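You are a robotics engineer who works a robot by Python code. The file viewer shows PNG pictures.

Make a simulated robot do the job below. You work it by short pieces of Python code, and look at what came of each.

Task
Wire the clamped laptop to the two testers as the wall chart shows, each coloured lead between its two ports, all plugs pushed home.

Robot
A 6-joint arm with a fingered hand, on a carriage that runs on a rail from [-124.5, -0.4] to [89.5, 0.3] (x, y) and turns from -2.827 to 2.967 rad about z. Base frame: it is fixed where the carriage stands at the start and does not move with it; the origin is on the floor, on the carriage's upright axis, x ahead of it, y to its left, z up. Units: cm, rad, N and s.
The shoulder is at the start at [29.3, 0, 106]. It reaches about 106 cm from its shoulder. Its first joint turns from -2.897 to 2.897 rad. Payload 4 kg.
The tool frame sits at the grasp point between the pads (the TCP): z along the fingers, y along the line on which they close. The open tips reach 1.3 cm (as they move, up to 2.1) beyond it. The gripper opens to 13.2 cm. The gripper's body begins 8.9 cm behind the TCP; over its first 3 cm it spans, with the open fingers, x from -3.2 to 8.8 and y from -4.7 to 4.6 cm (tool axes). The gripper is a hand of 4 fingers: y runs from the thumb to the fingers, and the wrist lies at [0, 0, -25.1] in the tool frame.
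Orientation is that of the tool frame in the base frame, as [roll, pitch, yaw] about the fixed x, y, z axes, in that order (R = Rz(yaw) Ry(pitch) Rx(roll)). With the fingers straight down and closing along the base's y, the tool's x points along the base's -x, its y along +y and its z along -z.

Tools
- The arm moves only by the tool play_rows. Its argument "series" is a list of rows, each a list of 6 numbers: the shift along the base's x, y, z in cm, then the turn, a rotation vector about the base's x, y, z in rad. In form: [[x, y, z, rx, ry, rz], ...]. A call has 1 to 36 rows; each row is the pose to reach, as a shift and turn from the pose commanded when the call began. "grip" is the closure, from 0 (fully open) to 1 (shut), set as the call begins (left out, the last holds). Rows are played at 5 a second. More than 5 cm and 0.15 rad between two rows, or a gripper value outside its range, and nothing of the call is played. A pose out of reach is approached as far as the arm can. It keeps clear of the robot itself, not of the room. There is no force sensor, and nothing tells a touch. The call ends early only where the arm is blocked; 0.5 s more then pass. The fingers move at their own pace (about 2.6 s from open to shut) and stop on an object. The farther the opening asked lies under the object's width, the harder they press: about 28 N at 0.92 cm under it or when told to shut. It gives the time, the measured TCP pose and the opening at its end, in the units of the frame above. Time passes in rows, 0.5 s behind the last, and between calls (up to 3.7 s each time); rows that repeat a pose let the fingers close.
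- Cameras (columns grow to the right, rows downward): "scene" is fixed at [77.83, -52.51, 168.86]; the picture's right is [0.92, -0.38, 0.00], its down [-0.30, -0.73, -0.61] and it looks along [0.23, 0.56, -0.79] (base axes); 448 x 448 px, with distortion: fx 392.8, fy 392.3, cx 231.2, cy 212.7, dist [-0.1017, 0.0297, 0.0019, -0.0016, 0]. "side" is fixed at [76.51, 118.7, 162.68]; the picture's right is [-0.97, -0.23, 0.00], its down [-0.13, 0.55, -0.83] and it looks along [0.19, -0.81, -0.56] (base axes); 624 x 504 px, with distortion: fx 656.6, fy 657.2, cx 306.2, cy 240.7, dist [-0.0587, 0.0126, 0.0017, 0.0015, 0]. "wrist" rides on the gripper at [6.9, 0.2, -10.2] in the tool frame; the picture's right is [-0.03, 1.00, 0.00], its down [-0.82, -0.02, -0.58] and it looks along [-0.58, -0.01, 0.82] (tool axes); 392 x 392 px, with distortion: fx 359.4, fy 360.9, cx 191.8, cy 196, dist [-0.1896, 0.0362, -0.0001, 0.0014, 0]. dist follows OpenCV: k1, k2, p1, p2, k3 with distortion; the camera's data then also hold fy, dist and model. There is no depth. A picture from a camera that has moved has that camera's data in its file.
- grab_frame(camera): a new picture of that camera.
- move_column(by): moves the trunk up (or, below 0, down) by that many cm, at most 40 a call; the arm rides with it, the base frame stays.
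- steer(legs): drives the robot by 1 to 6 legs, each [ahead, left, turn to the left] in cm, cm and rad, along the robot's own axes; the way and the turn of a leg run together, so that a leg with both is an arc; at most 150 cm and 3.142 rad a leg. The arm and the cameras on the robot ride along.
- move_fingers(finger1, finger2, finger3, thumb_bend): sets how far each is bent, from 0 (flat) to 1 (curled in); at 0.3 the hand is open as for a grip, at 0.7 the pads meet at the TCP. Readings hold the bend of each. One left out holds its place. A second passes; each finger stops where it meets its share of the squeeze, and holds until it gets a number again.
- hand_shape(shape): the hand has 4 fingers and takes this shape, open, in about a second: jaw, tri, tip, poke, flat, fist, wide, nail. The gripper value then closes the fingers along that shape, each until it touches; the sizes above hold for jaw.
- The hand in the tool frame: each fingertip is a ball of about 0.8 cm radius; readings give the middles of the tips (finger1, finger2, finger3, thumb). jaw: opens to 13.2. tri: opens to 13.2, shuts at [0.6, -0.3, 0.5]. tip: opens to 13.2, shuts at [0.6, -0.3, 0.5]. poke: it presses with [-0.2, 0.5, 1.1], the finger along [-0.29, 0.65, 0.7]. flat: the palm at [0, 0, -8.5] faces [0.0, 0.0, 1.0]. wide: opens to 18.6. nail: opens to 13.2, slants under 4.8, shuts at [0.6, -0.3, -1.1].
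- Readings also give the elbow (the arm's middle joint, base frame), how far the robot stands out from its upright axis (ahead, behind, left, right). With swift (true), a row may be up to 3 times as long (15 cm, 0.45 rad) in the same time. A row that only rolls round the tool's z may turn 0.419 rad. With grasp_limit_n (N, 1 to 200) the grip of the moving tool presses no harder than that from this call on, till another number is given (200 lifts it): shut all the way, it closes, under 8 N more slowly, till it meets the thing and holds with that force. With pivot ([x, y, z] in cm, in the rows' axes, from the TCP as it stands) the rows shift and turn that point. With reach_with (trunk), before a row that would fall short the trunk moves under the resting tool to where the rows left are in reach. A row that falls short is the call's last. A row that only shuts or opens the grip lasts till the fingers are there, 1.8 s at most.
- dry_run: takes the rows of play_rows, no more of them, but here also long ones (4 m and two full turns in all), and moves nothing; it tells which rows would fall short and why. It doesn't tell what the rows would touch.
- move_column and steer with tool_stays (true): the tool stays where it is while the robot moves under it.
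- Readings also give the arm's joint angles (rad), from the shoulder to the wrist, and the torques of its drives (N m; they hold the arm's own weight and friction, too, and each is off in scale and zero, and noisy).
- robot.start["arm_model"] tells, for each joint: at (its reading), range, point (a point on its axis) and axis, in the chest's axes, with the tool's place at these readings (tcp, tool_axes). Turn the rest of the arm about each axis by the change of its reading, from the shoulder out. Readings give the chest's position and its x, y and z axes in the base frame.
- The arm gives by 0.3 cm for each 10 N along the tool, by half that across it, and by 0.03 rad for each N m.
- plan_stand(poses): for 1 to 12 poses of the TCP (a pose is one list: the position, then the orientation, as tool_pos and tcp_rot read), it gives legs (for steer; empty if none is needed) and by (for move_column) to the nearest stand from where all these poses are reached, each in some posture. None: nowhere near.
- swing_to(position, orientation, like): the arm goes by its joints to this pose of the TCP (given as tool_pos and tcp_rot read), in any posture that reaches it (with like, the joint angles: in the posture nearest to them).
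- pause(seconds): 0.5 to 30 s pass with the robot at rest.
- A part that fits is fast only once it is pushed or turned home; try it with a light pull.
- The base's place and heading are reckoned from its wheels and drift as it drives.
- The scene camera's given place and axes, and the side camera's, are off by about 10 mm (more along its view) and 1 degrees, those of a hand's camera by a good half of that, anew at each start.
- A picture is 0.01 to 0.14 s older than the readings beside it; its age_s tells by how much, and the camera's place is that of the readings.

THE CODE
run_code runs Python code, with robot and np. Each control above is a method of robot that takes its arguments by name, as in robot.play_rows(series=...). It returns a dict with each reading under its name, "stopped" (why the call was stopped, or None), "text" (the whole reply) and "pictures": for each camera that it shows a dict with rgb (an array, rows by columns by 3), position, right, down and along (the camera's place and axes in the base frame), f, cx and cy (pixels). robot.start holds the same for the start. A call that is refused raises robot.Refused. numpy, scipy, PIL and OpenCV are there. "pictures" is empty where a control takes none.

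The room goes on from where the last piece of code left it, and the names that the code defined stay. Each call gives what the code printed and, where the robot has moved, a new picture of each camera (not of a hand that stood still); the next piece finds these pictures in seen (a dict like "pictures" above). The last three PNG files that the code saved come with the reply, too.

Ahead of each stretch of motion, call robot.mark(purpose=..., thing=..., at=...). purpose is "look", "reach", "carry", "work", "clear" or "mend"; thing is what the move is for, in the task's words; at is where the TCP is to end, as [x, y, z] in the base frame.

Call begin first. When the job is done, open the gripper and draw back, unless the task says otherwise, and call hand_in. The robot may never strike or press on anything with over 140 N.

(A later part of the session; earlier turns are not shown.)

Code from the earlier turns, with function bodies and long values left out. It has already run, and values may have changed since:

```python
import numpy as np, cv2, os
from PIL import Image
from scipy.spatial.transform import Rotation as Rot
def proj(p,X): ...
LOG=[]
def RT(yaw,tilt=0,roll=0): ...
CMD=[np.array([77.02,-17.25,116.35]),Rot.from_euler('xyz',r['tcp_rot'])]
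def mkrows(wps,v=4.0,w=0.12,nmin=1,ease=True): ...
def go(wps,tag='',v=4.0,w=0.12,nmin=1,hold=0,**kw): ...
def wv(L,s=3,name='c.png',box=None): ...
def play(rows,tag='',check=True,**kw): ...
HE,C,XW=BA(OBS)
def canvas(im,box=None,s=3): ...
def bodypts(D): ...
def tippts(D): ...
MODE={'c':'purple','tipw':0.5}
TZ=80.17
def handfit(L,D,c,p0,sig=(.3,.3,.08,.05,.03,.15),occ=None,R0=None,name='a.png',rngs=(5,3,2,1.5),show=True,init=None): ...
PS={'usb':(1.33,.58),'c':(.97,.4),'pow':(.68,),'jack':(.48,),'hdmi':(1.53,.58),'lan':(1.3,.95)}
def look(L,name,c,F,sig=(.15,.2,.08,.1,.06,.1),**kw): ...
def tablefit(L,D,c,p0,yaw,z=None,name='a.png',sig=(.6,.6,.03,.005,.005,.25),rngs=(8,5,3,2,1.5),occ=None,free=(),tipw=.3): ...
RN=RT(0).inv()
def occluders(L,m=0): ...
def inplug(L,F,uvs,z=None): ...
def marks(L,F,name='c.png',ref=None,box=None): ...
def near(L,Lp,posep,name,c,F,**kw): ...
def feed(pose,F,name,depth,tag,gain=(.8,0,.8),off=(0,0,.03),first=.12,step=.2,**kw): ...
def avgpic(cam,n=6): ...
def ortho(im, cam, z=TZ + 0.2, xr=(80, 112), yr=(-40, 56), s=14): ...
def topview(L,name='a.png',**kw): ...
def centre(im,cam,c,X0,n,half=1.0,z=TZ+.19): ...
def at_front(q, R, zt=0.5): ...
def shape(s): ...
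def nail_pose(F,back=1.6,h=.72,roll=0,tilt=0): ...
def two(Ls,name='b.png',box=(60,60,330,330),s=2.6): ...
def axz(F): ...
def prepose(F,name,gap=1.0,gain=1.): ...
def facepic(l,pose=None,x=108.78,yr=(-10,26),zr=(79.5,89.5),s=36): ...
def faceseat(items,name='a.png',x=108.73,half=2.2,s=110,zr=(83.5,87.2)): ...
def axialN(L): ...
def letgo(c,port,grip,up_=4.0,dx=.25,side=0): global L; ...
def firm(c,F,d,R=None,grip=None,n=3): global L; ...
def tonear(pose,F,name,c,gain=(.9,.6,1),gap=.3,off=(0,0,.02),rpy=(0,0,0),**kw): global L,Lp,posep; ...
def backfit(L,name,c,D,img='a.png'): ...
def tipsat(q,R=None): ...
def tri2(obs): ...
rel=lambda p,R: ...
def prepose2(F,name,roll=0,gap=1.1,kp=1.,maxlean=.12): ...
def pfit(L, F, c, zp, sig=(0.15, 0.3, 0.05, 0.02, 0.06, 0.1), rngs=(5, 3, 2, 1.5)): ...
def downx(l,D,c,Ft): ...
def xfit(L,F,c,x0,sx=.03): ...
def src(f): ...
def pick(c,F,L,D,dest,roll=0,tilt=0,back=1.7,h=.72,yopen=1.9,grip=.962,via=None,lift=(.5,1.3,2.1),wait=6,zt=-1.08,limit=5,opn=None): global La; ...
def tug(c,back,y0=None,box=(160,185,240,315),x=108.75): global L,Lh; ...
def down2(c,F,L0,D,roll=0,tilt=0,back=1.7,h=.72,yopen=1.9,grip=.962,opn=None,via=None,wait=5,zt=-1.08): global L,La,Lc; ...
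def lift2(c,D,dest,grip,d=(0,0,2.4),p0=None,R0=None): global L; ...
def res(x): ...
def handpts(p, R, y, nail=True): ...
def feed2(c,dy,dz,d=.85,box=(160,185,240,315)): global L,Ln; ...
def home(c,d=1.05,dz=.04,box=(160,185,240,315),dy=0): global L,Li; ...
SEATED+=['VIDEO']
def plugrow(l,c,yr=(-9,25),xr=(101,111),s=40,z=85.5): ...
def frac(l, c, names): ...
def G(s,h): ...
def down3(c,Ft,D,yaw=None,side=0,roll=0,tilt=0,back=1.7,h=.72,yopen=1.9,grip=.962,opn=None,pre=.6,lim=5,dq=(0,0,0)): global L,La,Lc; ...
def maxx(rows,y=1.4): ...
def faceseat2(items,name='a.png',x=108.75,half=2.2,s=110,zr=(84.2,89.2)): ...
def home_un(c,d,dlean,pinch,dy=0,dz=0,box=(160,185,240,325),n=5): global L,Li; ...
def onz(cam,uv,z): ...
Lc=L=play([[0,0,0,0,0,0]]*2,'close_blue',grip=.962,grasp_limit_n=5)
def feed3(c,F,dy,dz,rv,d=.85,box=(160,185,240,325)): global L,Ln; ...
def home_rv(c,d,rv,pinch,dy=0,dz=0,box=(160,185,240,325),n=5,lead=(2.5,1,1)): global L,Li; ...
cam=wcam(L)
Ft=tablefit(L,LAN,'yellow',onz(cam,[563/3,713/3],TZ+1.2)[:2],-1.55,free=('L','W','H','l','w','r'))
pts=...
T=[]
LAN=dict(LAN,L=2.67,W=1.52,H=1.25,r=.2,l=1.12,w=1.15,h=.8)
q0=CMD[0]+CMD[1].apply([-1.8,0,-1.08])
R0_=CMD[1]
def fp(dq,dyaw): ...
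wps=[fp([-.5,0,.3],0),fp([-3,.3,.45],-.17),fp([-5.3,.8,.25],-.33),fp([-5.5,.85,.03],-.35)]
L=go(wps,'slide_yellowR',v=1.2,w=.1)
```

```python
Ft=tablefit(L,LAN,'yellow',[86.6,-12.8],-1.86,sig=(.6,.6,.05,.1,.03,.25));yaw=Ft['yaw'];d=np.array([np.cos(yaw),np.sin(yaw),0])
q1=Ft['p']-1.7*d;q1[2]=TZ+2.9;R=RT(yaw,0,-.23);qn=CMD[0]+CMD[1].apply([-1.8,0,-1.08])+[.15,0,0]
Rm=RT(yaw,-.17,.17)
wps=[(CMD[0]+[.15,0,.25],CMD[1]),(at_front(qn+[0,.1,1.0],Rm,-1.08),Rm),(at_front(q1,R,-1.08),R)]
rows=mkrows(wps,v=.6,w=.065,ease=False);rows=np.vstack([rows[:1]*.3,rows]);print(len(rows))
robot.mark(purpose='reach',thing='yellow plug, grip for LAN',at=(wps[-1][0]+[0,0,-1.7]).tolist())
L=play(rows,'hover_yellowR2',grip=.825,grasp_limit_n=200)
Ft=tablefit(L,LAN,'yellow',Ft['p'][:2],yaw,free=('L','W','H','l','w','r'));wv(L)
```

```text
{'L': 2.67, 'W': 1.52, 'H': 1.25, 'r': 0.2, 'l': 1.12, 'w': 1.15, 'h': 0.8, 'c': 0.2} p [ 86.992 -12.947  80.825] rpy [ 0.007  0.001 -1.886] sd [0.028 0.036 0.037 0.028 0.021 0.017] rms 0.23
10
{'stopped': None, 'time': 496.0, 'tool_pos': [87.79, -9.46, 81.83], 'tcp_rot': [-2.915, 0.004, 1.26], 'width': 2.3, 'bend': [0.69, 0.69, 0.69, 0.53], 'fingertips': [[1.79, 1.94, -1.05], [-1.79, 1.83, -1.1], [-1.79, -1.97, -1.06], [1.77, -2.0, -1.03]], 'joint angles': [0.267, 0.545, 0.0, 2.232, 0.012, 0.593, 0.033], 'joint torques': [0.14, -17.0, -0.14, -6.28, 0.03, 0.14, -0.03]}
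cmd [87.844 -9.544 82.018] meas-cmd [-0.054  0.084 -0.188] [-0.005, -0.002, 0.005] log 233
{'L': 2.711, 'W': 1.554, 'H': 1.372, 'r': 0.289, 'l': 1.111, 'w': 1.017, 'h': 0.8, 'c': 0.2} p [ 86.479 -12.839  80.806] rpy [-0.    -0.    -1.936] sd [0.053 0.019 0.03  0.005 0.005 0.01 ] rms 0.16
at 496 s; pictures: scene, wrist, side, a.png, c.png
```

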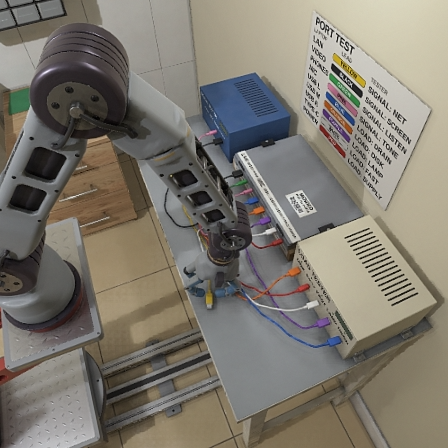

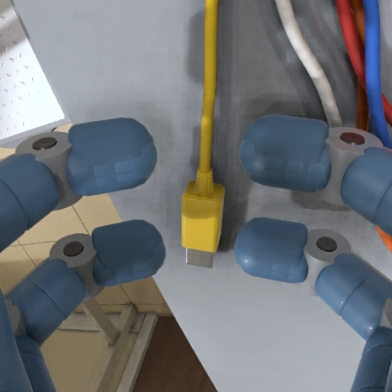

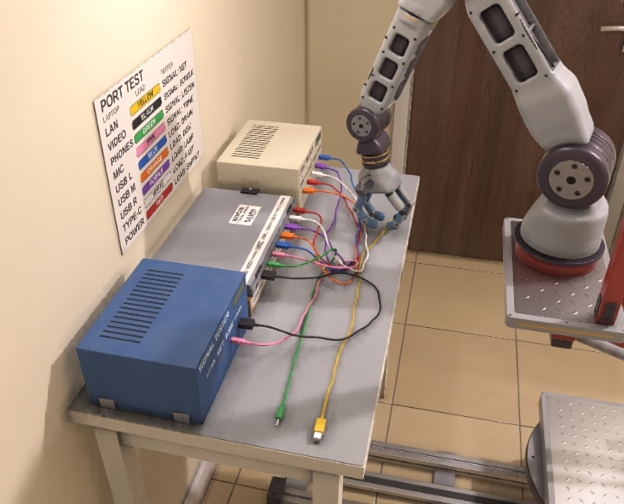

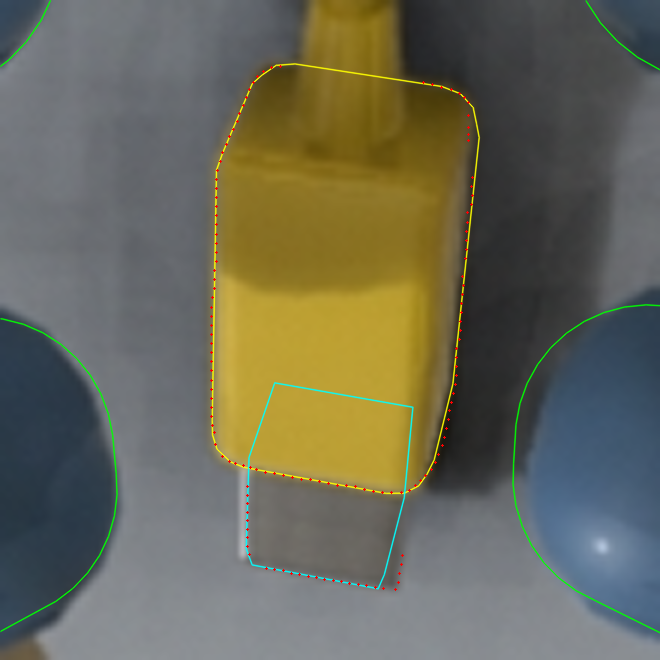

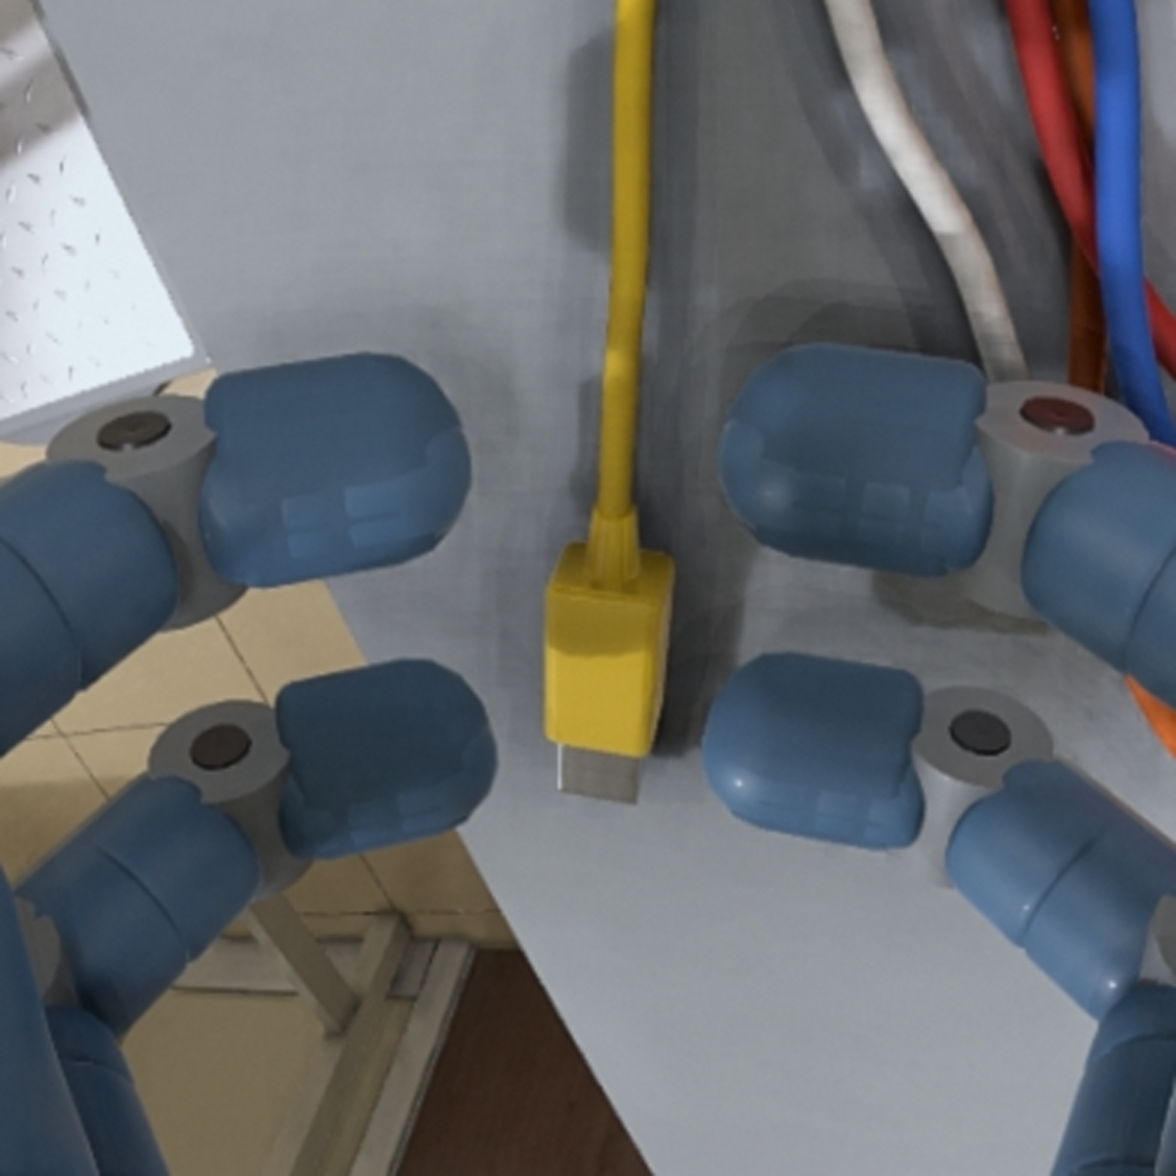

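```python
LAN=dict(LAN,L=2.68,W=1.53,H=1.29,r=.21,l=1.12,w=1.17,h=.82,c=.05)
Ft=tablefit(L,LAN,'yellow',Ft['p'][:2],Ft['yaw'],name='c.png')
F=down3('yellow',Ft,LAN,side=-.03,roll=-.23,back=1.75,h=.75,yopen=1.92,grip=.962)
```

```text
{'L': 2.68, 'W': 1.53, 'H': 1.29, 'r': 0.21, 'l': 1.12, 'w': 1.17, 'h': 0.82, 'c': 0.05} p [ 86.484 -12.82   80.818] rpy [ 0.     0.001 -1.939] sd [0.027 0.015 0.027 0.005 0.005 0.008] rms 0.18
{'stopped': None, 'time': 496.9, 'tool_pos': [87.37, -9.43, 80.28], 'tcp_rot': [-2.914, 0.003, 1.208], 'width': 2.31, 'bend': [0.69, 0.69, 0.69, 0.53], 'fingertips': [[1.77, 1.93, -1.05], [-1.79, 1.83, -1.1], [-1.79, -1.97, -1.06], [1.77, -2.0, -1.03]], 'joint angles': [0.276, 0.579, 0.0, 2.241, 0.031, 0.548, 0.059], 'joint torques': [0.49, -17.88, -0.2, -4.77, 0.07, 0.01, -0.01]}
cmd [87.531 -9.47  80.28 ] meas-cmd [-0.161  0.04  -0.   ] [-0.004, -0.001, 0.005] log 234
{'stopped': None, 'time': 498.7, 'tool_pos': [87.5, -9.36, 80.31], 'tcp_rot': [-2.915, 0.005, 1.208], 'width': 0.72, 'bend': [0.76, 0.72, 0.72, 0.88], 'fingertips': [[1.79, 0.48, -1.25], [-1.82, 1.42, -1.05], [-1.73, -1.47, -1.09], [1.84, -0.93, -1.19]], 'joint angles': [0.276, 0.581, 0.0, 2.241, 0.03, 0.546, 0.061], 'joint torques': [-0.45, -16.89, -0.3, -4.43, 0.01, 0.24, 0.05]}
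cmd [87.531 -9.47  80.125] meas-cmd [-0.031  0.11   0.185] [-0.006, -0.001, 0.005] log 235
in hand p [-3.508 -0.026 -0.609] rpy(level hand) [ 0.178  0.005 -0.019] sd [0.059 0.02  0.047 0.026 0.02  0.012] rms 0.27
axis z -0.6176380591818698
at 499 s; pictures: scene, wrist, side, c.png, b.png, a.png
```

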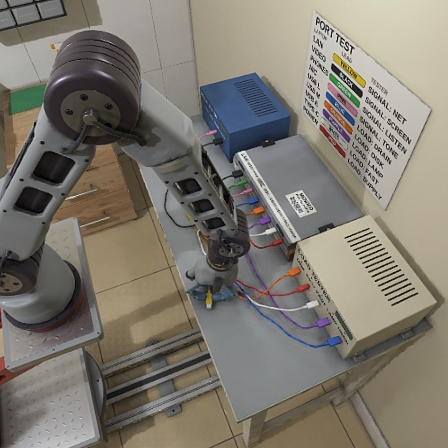

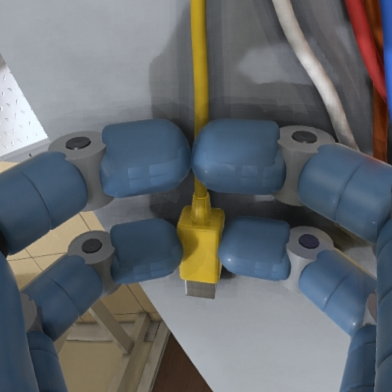

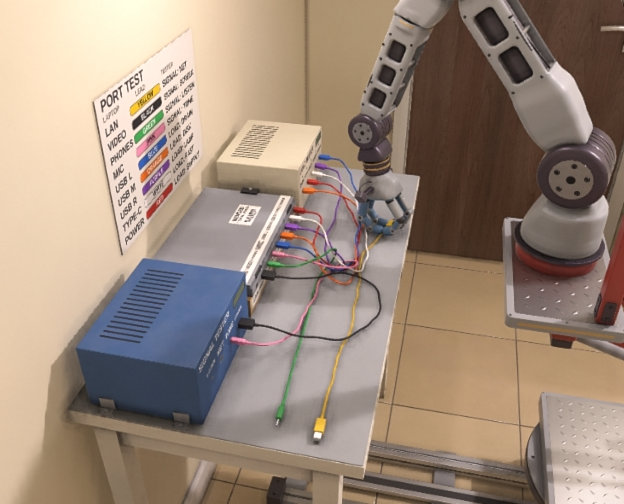

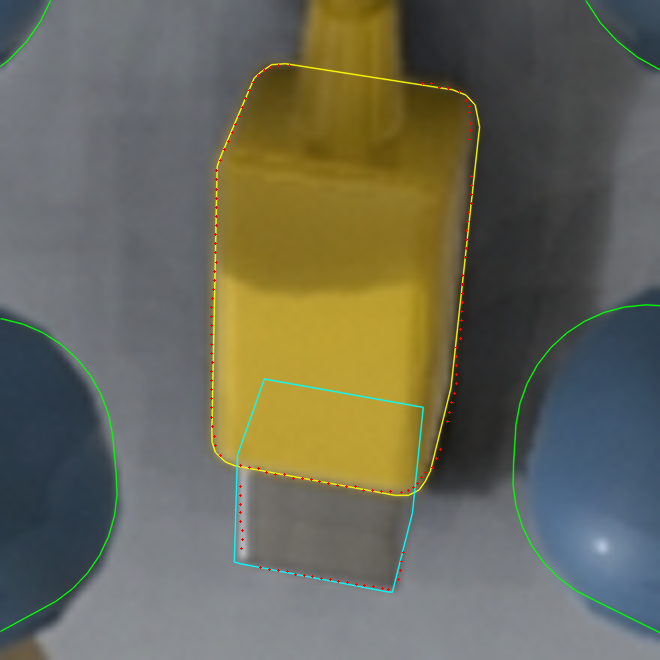

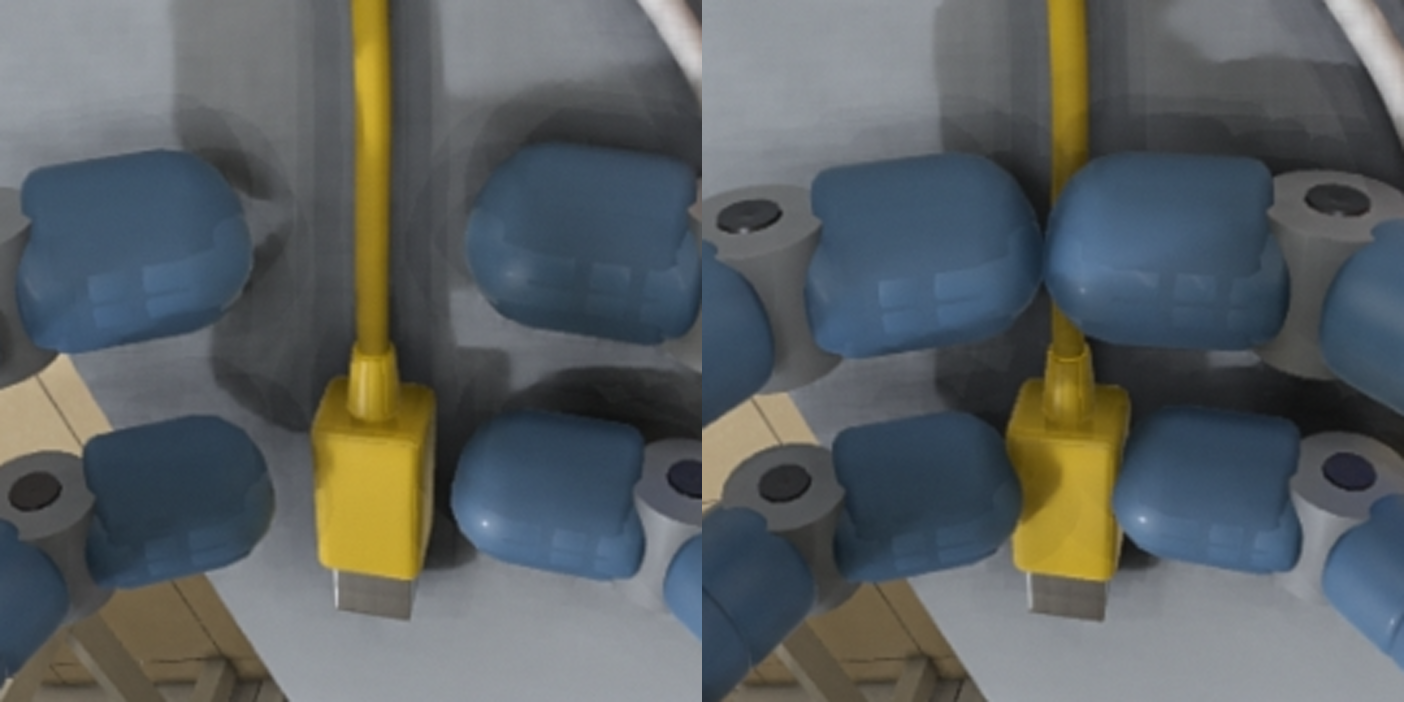

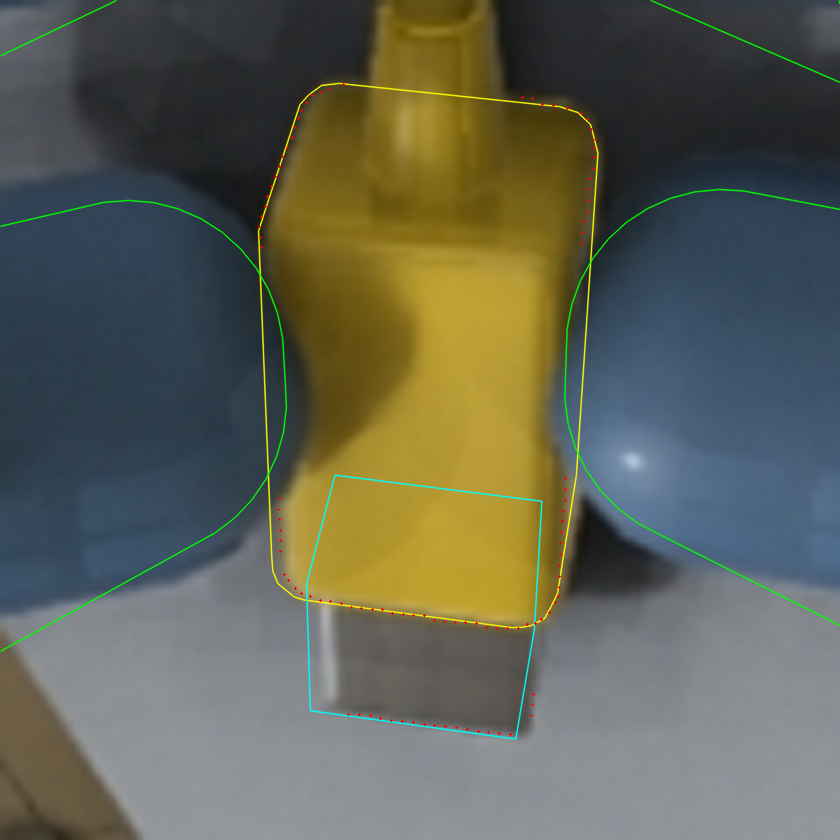

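```python
F=lift2('yellow',LAN,'LAN',.962,d=(-.2,.5,2.6),p0=[-3.52,0.03,-.6],R0=RN*Rot.from_euler('x',.23));marks(L,F,ref=Lc)
```

```text
{'stopped': None, 'time': 500.2, 'tool_pos': [87.22, -8.91, 82.8], 'tcp_rot': [-2.915, 0.003, 1.208], 'width': 0.58, 'bend': [0.73, 0.71, 0.72, 0.59], 'fingertips': [[1.86, 1.01, -1.06], [-1.79, 1.44, -0.92], [-1.75, -1.33, -0.9], [1.83, -1.01, -1.06]], 'joint angles': [0.264, 0.518, 0.0, 2.253, 0.033, 0.597, 0.07], 'joint torques': [0.34, -16.53, -0.25, -6.01, 0.09, 0.23, -0.02]}
cmd [87.331 -8.97  82.725] meas-cmd [-0.111  0.06   0.075] [-0.004, -0.002, 0.005] log 236
in hand p [-3.541  0.013 -0.383] rpy(level hand) [ 0.166  0.005 -0.041] sd [0.047 0.014 0.042 0.02  0.012 0.008] rms 0.26
axis z -0.39109171776263013
model marks [194.564 219.193 277.457 292.81  205.571]
at 500 s; pictures: scene, wrist, side, b.png, a.png, c.png
```

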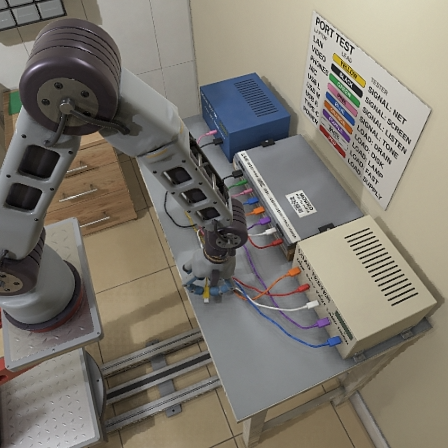

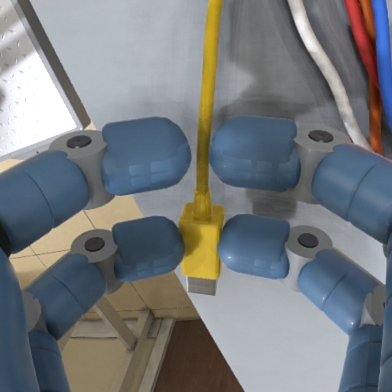

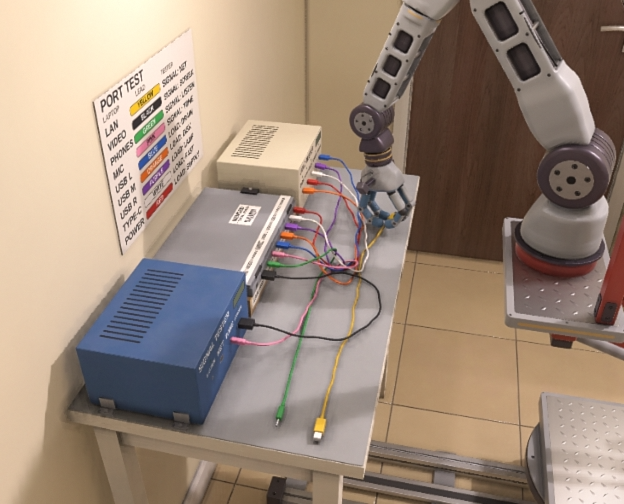

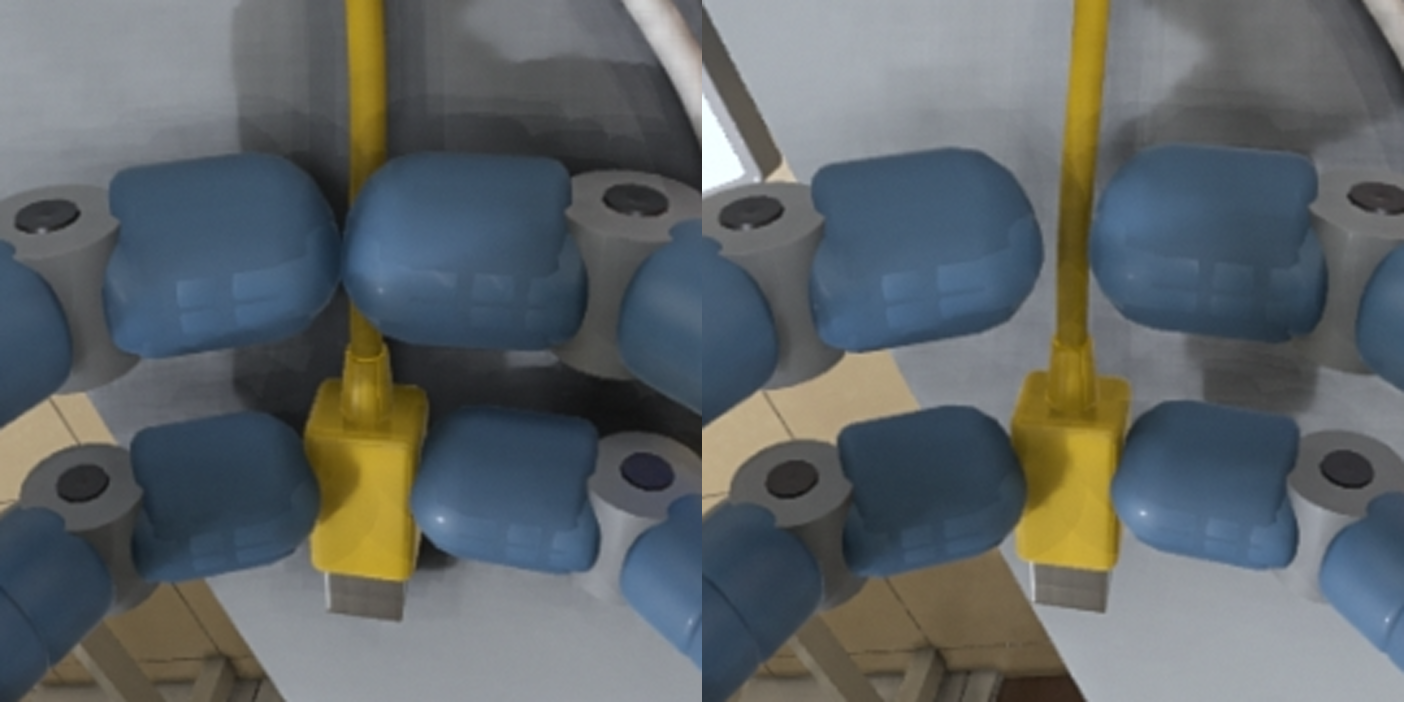

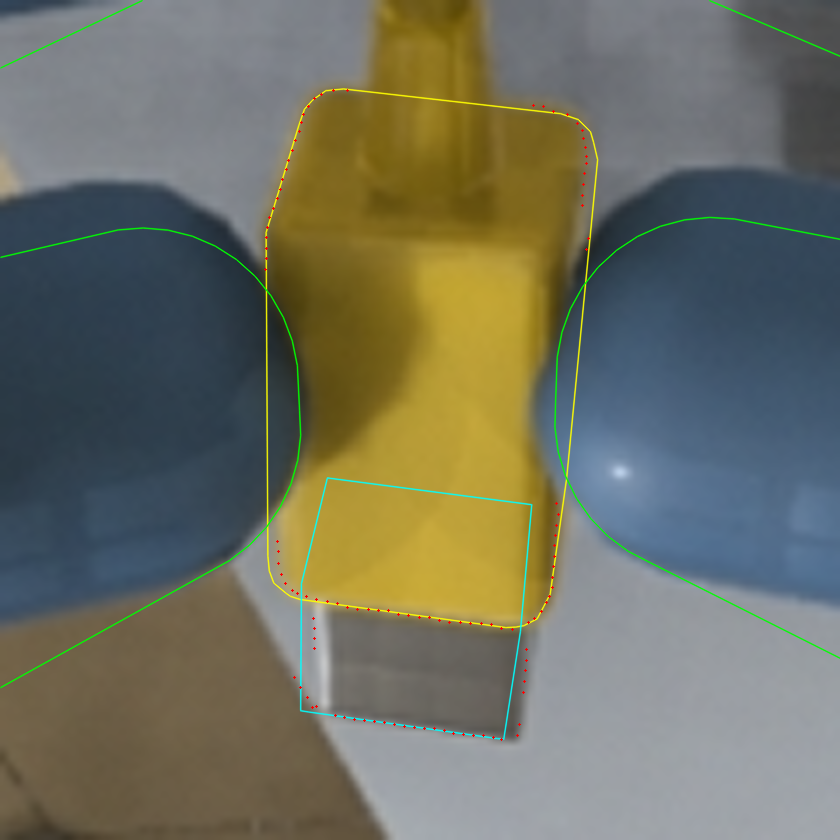

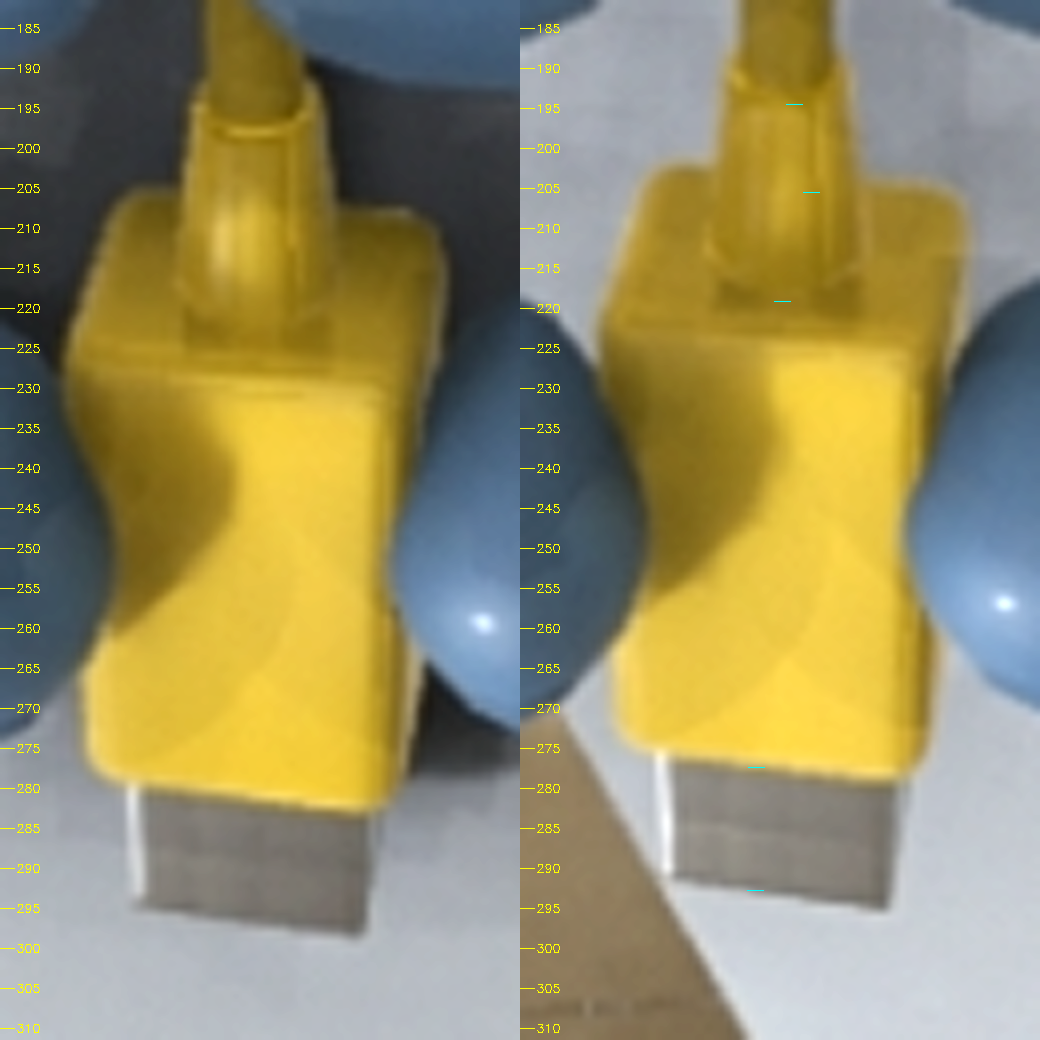

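```python
wps=[([86.6,-6.5,88],RT(-1.75,0,-.22)),([89,0,94.5],RT(-1.1,0,-.21)),([94,10,96],RT(-.25,0,-.2)),([99.5,20,91.5],RT(.05,0,-.2))]
rows=mkrows(wps,v=2.6,w=.13);print(maxx(rows))
L=play(rows,'over_yellowR');MODE['tipw']=.4
LAN=dict(LAN,W=1.49)
F=handfit(L,LAN,'yellow',[-3.54,.03,-.45],sig=(.06,.2,.1,.1,.1,.1),occ=occluders(L),R0=RN*Rot.from_euler('xyz',[.2,0,-.02]));topview(L,'b.png',s=15)
```

```text
Traceback (most recent call last):
  File "code279", line 2, in <module>
    rows=mkrows(wps,v=2.6,w=.13);print(maxx(rows))
                                       ~~~~^^^^^^
  File "code211", line 6, in maxx
    mx.append(H[H[:,2]<93.5][:,0].max())
              ~~~~~~~~~~~~~~~~~~~~~~~^^
ValueError: zero-size array to reduction operation maximum which has no identity
at 500 s; pictures: none, as the robot has not moved
```

```python
def maxx(rows,y=1.4):
    mx=[]
    for r in rows:
        p=CMD[0]+r[:3];R=Rot.from_rotvec(r[3:])*CMD[1];H=np.array(handpts(p,R,y)).reshape(-1,3);k=H[:,2]<93.5
        mx.append(H[k][:,0].max() if k.any() else 0)
    return np.round(mx,1)
print(maxx(rows))
L=play(rows,'over_yellowR');MODE['tipw']=.4
LAN=dict(LAN,W=1.49)
F=handfit(L,LAN,'yellow',[-3.54,.03,-.45],sig=(.06,.2,.1,.1,.1,.1),occ=occluders(L),R0=RN*Rot.from_euler('xyz',[.2,0,-.02]));topview(L,'b.png',s=15)
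```

```text
[ 93.3  93.   92.7  92.7  90.8  89.4   0.    0.    0.    0.    0.    0.    0.    0.    0.    0.    0.    0.    0.  100.9 101.4]
{'stopped': None, 'time': 505.0, 'tool_pos': [99.5, 20.15, 91.43], 'tcp_rot': [-2.94, -0.001, -3.087], 'width': 0.59, 'bend': [0.73, 0.73, 0.72, 0.59], 'fingertips': [[1.86, 1.01, -1.06], [-1.9, 1.19, -1.0], [-1.81, -1.34, -0.99], [1.83, -1.01, -1.06]], 'joint angles': [-0.487, 0.522, 0.0, 1.864, -0.241, 0.857, -0.97], 'joint torques': [0.63, -19.51, 0.06, -9.92, -0.01, -0.05, -0.01]}
cmd [99.5 20.  91.5] meas-cmd [ 0.    0.15 -0.07] [-0.002, 0.001, 0.005] log 237
in hand p [-3.569 -0.039 -0.376] rpy(level hand) [ 0.105 -0.024 -0.008] sd [0.043 0.012 0.038 0.019 0.01  0.006] rms 0.23
at 505 s; pictures: scene, wrist, side, a.png, b.png
```

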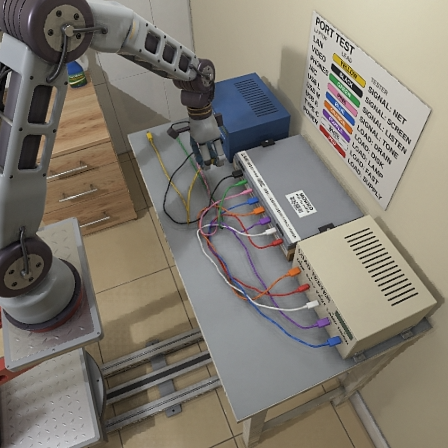

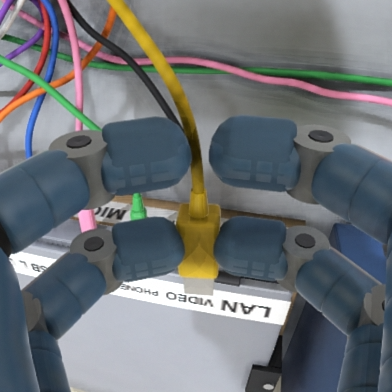

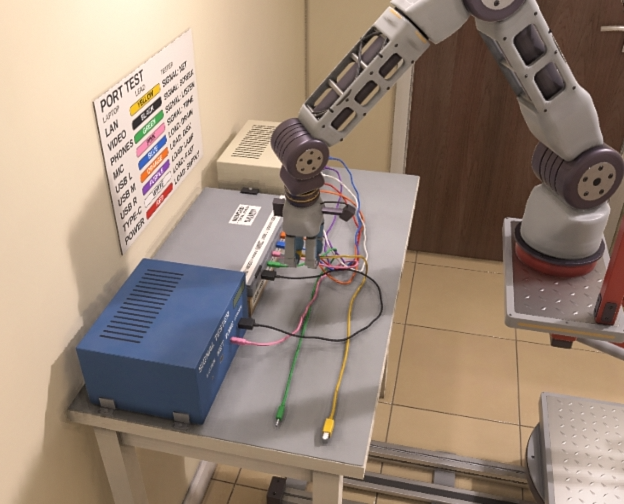

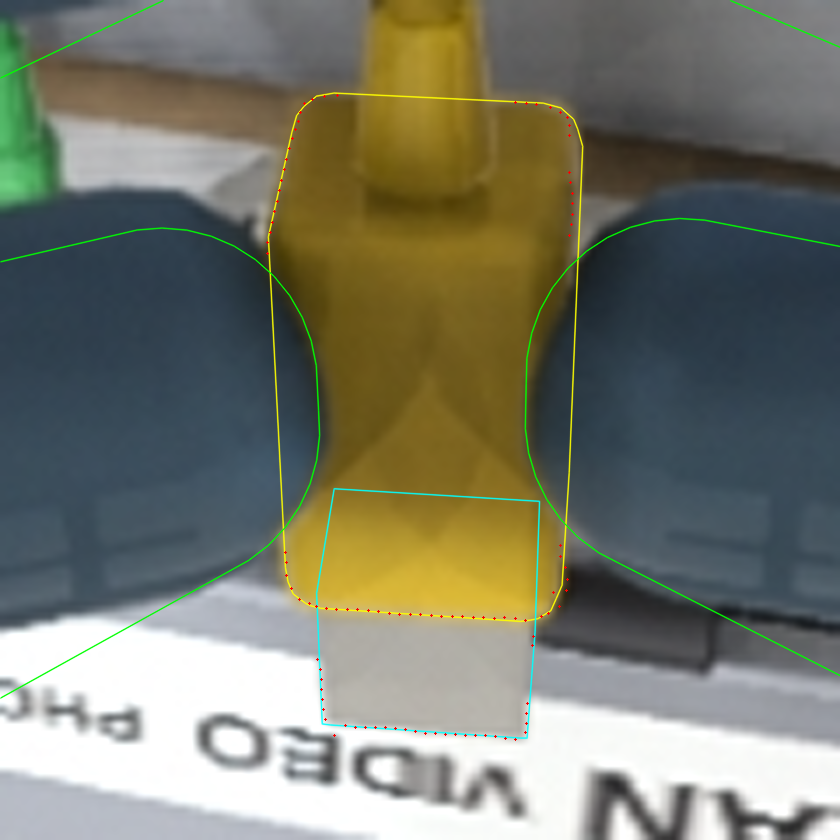

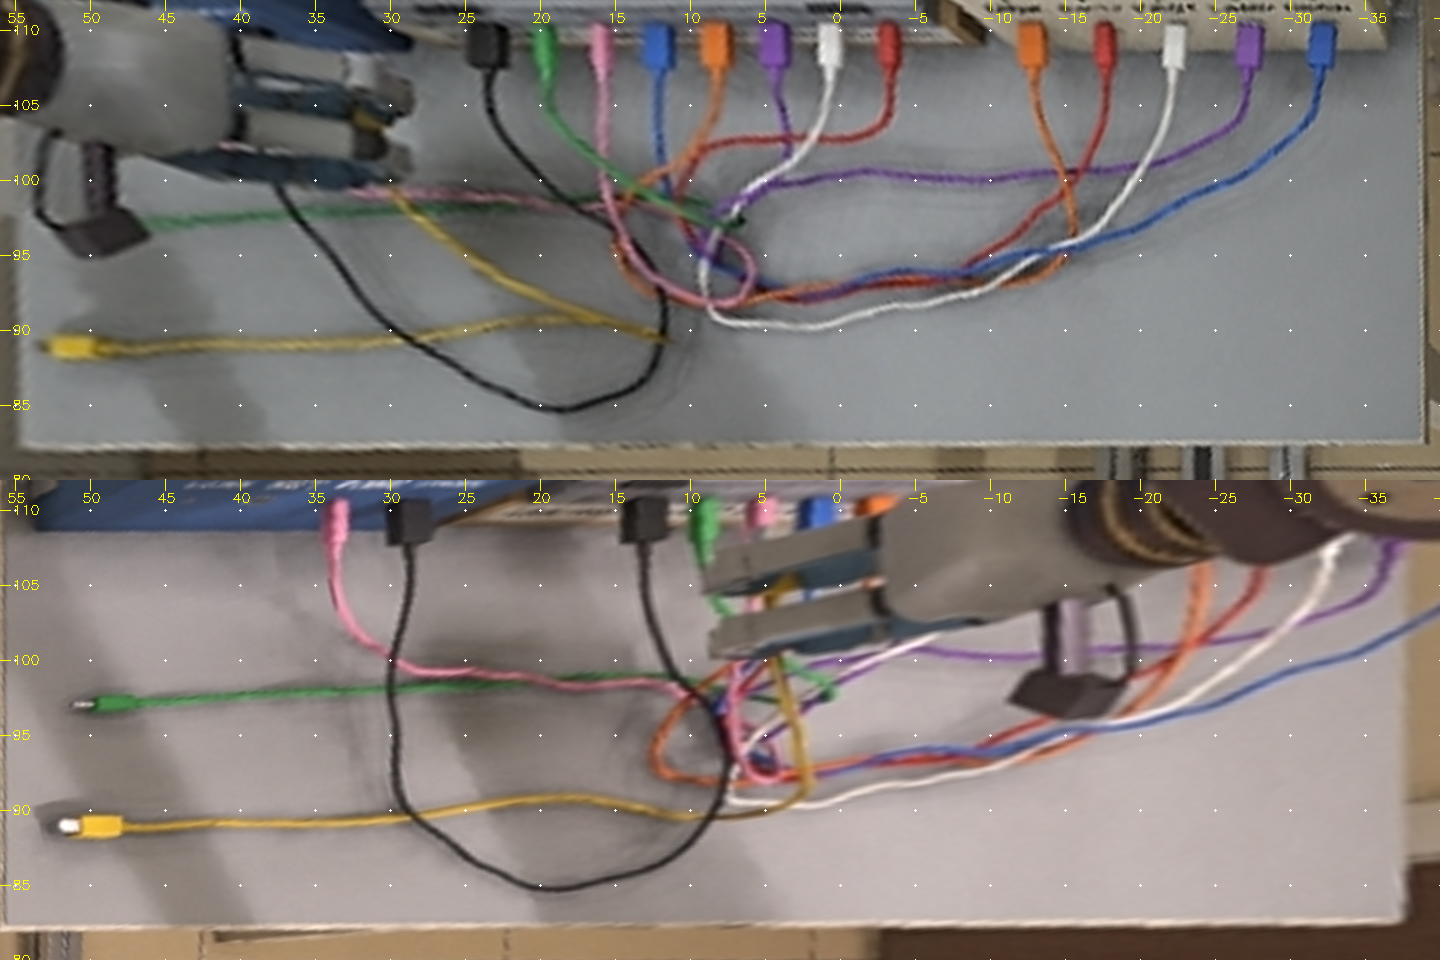

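```python
p1,R1=prepose2(F,'LAN',roll=-.13,gap=1.15,maxlean=.06)
wps=[([101.5,22.3,88],R1),(p1+[-.3,0,.9],R1),(p1,R1)]
rows=mkrows(wps,v=1.6,w=.1);print(maxx(rows),p1)
L=play(rows,'pre_yellowR');MODE['tipw']=.25
pose,F=look(L,'LAN','yellow',F,skip=SEATED);marks(L,F,ref=LOG[237])
```

```text
[101.6 102.  102.6 103.1 103.7 104.3 104.7 104.9] [102.882  22.723  84.979]
{'stopped': None, 'time': 507.1, 'tool_pos': [102.93, 22.79, 84.92], 'tcp_rot': [-3.011, -0.02, -3.132], 'width': 0.61, 'bend': [0.73, 0.72, 0.72, 0.59], 'fingertips': [[1.86, 1.01, -1.06], [-1.84, 1.31, -1.01], [-1.81, -1.34, -0.99], [1.83, -1.01, -1.06]], 'joint angles': [-0.469, 0.689, 0.0, 1.754, -0.154, 0.778, -1.0], 'joint torques': [-0.22, -22.29, -0.12, -9.34, -0.05, -0.01, 0.07]}
cmd [102.882  22.723  84.979] meas-cmd [ 0.048  0.067 -0.059] [-0.001, -0.004, 0.005] log 238
in hand p [-3.659 -0.027 -0.32 ] rpy(level hand) [ 0.095 -0.047 -0.001] sd [0.041 0.008 0.039 0.017 0.01  0.004] rms 0.17
port fit: tool [102.834  22.764  84.981] shift [-0.038  0.013 -0.036] sd [0.075 0.017 0.058] rot [ 0.  0. -0.] dsize [-0.002  0.001] n 17 rms 0.22
tip - port [-1.112  0.085  0.025] plug rpy [-0.035 -0.028  0.016] body front - face -2.23
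model marks [192.972 217.925 277.907 294.39  205.579]
at 507 s; pictures: scene, wrist, side, a.png, b.png, c.png
```

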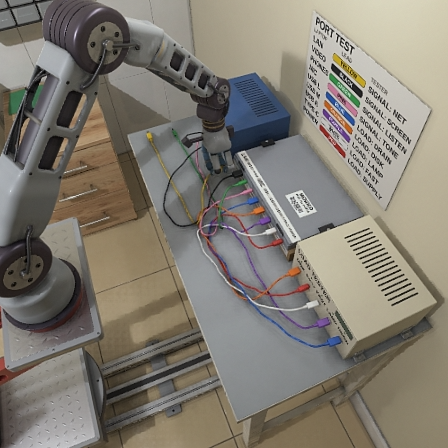

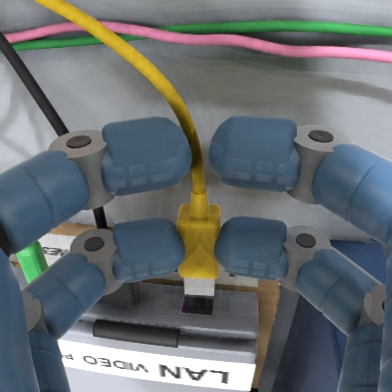

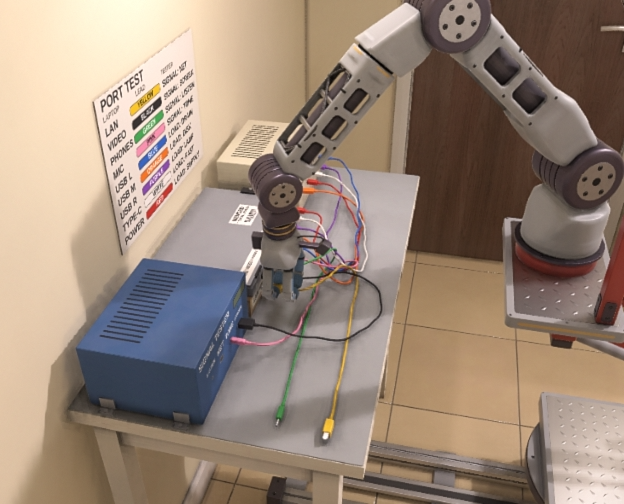

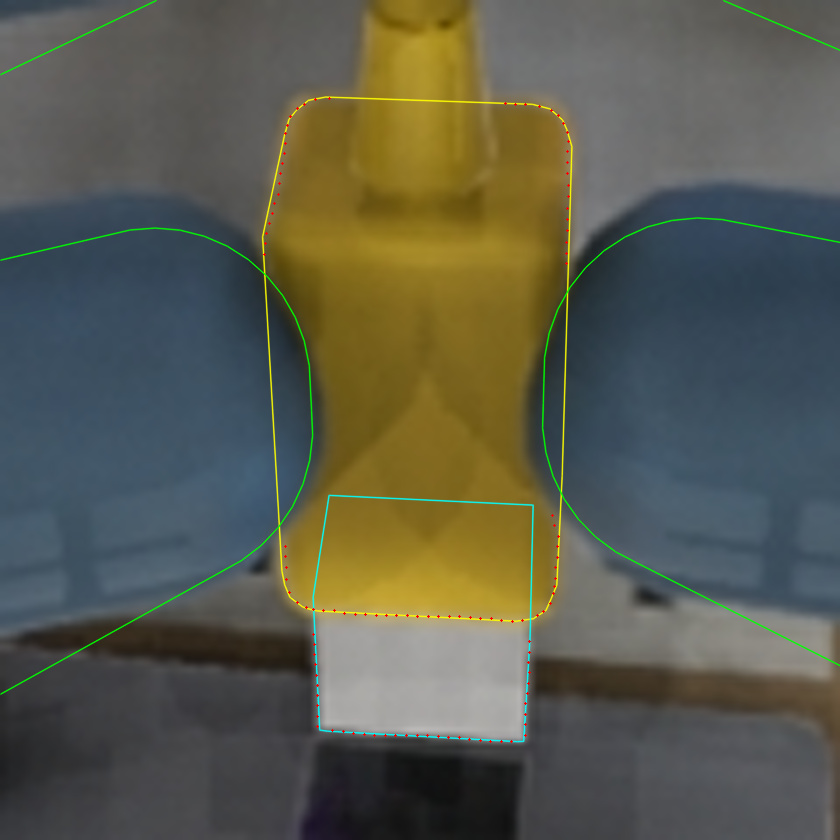

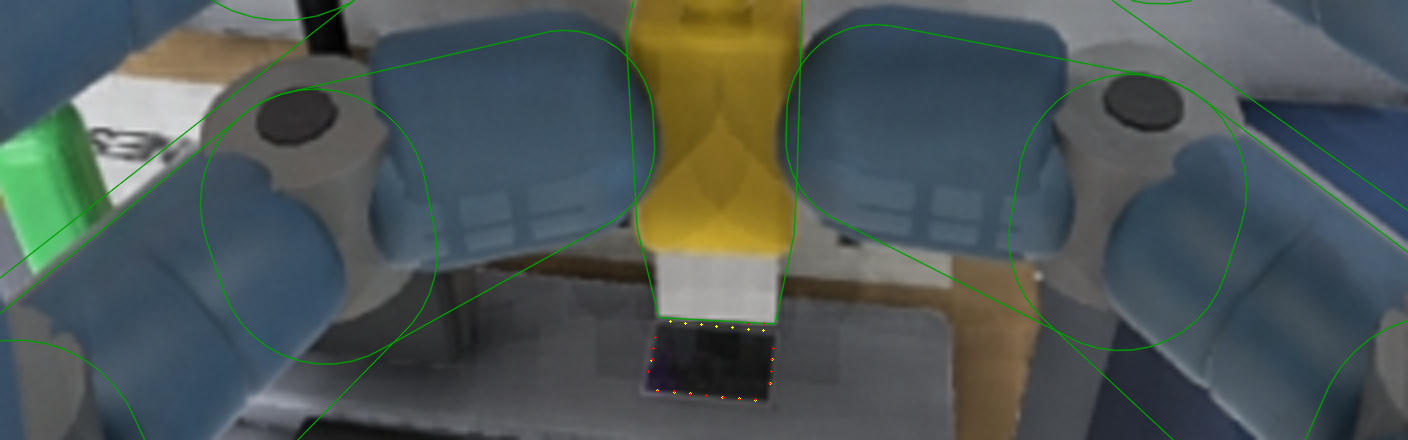

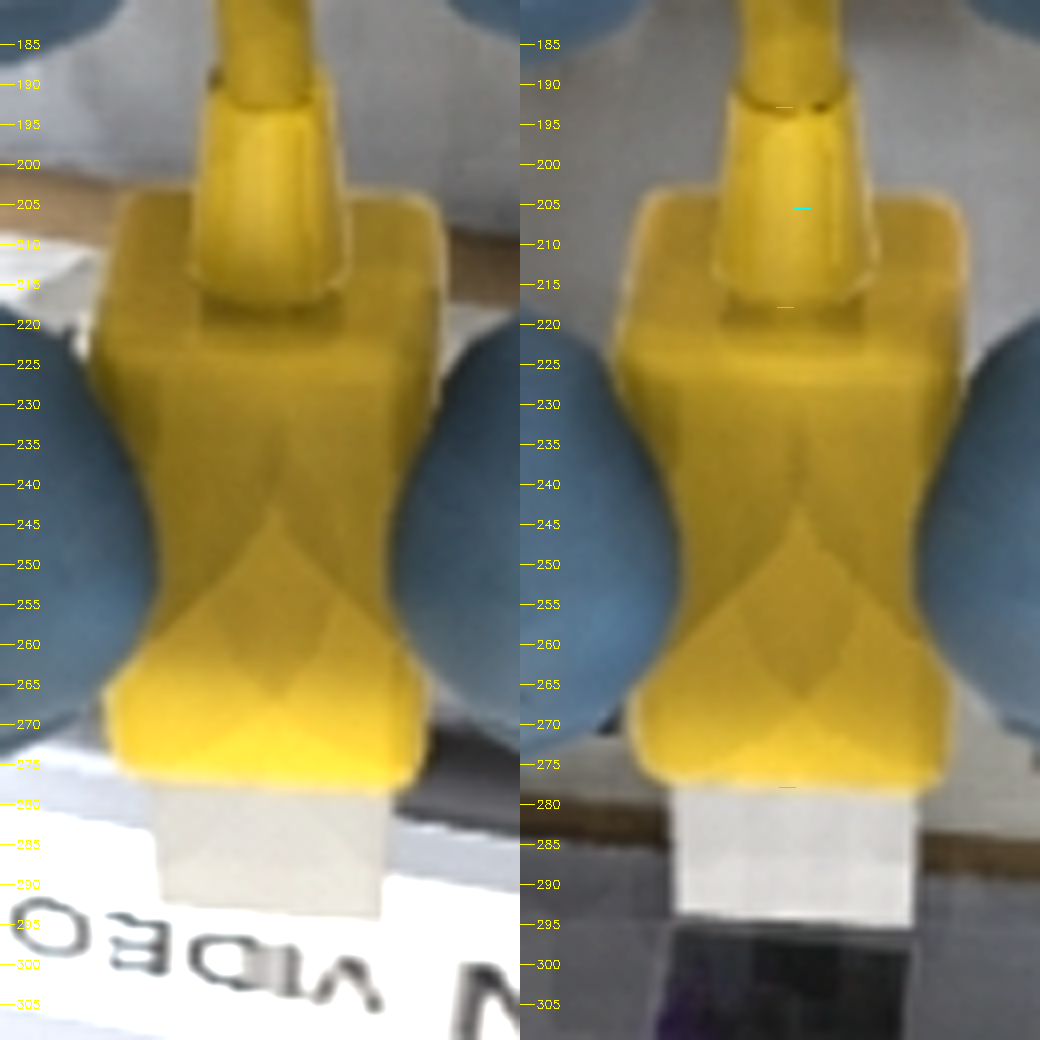

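```python
print(PS);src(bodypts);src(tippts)
import io,contextlib
for i,p0,yw in[(229,(92.276,-13.75),-1.546),(230,(92.276,-13.75),-1.546),(233,(86.484,-12.82),-1.939),(234,(86.484,-12.82),-1.939)]:
    for H in(1.15,1.25,1.35):
        with contextlib.redirect_stdout(io.StringIO()):
            G=tablefit(LOG[i],dict(LAN,H=H,r=.2,w=1.17,h=.8,c=.03),'yellow',p0,yw,z=TZ+H/2,free=('L','W','l','w'),sig=(.6,.6,.01,.005,.005,.25),name='t.png',tipw=.4)
        print(i,H,{k:round(G['D'][k],3) for k in('L','W','l','w')},'rms %.3f'%G['rms'],len(G['data'][0][0]))
import os;os.remove('t.png')
```

```text
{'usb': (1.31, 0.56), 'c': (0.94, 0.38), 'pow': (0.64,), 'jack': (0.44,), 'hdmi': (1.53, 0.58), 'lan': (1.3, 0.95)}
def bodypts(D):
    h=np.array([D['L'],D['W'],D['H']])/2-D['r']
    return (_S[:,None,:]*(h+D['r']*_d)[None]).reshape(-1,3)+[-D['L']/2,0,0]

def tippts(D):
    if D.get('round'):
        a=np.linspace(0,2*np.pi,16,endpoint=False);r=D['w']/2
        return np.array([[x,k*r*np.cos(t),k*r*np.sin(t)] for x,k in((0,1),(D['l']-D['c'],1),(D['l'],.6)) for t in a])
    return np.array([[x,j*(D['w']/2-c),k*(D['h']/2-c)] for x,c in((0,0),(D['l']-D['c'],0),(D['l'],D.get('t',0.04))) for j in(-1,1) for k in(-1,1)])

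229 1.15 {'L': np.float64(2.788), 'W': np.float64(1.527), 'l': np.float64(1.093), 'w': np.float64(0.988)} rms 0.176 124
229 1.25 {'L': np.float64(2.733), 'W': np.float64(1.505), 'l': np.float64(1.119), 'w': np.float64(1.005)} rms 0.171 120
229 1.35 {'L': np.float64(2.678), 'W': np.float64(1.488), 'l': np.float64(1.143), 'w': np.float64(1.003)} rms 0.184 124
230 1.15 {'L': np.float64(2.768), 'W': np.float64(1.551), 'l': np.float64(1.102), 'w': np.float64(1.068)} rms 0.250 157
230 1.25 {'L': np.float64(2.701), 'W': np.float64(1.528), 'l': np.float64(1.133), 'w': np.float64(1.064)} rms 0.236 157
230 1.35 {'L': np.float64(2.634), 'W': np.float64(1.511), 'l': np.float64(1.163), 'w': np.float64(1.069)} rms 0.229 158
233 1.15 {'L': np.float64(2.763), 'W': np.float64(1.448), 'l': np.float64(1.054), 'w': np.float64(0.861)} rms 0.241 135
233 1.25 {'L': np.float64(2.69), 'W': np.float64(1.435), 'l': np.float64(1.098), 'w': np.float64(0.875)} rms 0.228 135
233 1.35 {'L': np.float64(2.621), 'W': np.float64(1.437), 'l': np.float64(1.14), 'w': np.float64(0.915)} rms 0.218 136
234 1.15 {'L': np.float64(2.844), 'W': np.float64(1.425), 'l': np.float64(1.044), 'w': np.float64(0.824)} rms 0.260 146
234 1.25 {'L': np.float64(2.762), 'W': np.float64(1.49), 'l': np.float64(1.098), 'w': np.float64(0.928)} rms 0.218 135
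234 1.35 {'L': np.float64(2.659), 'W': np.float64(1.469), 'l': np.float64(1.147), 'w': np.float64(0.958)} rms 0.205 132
at 507 s; pictures: none, as the robot has not moved
```

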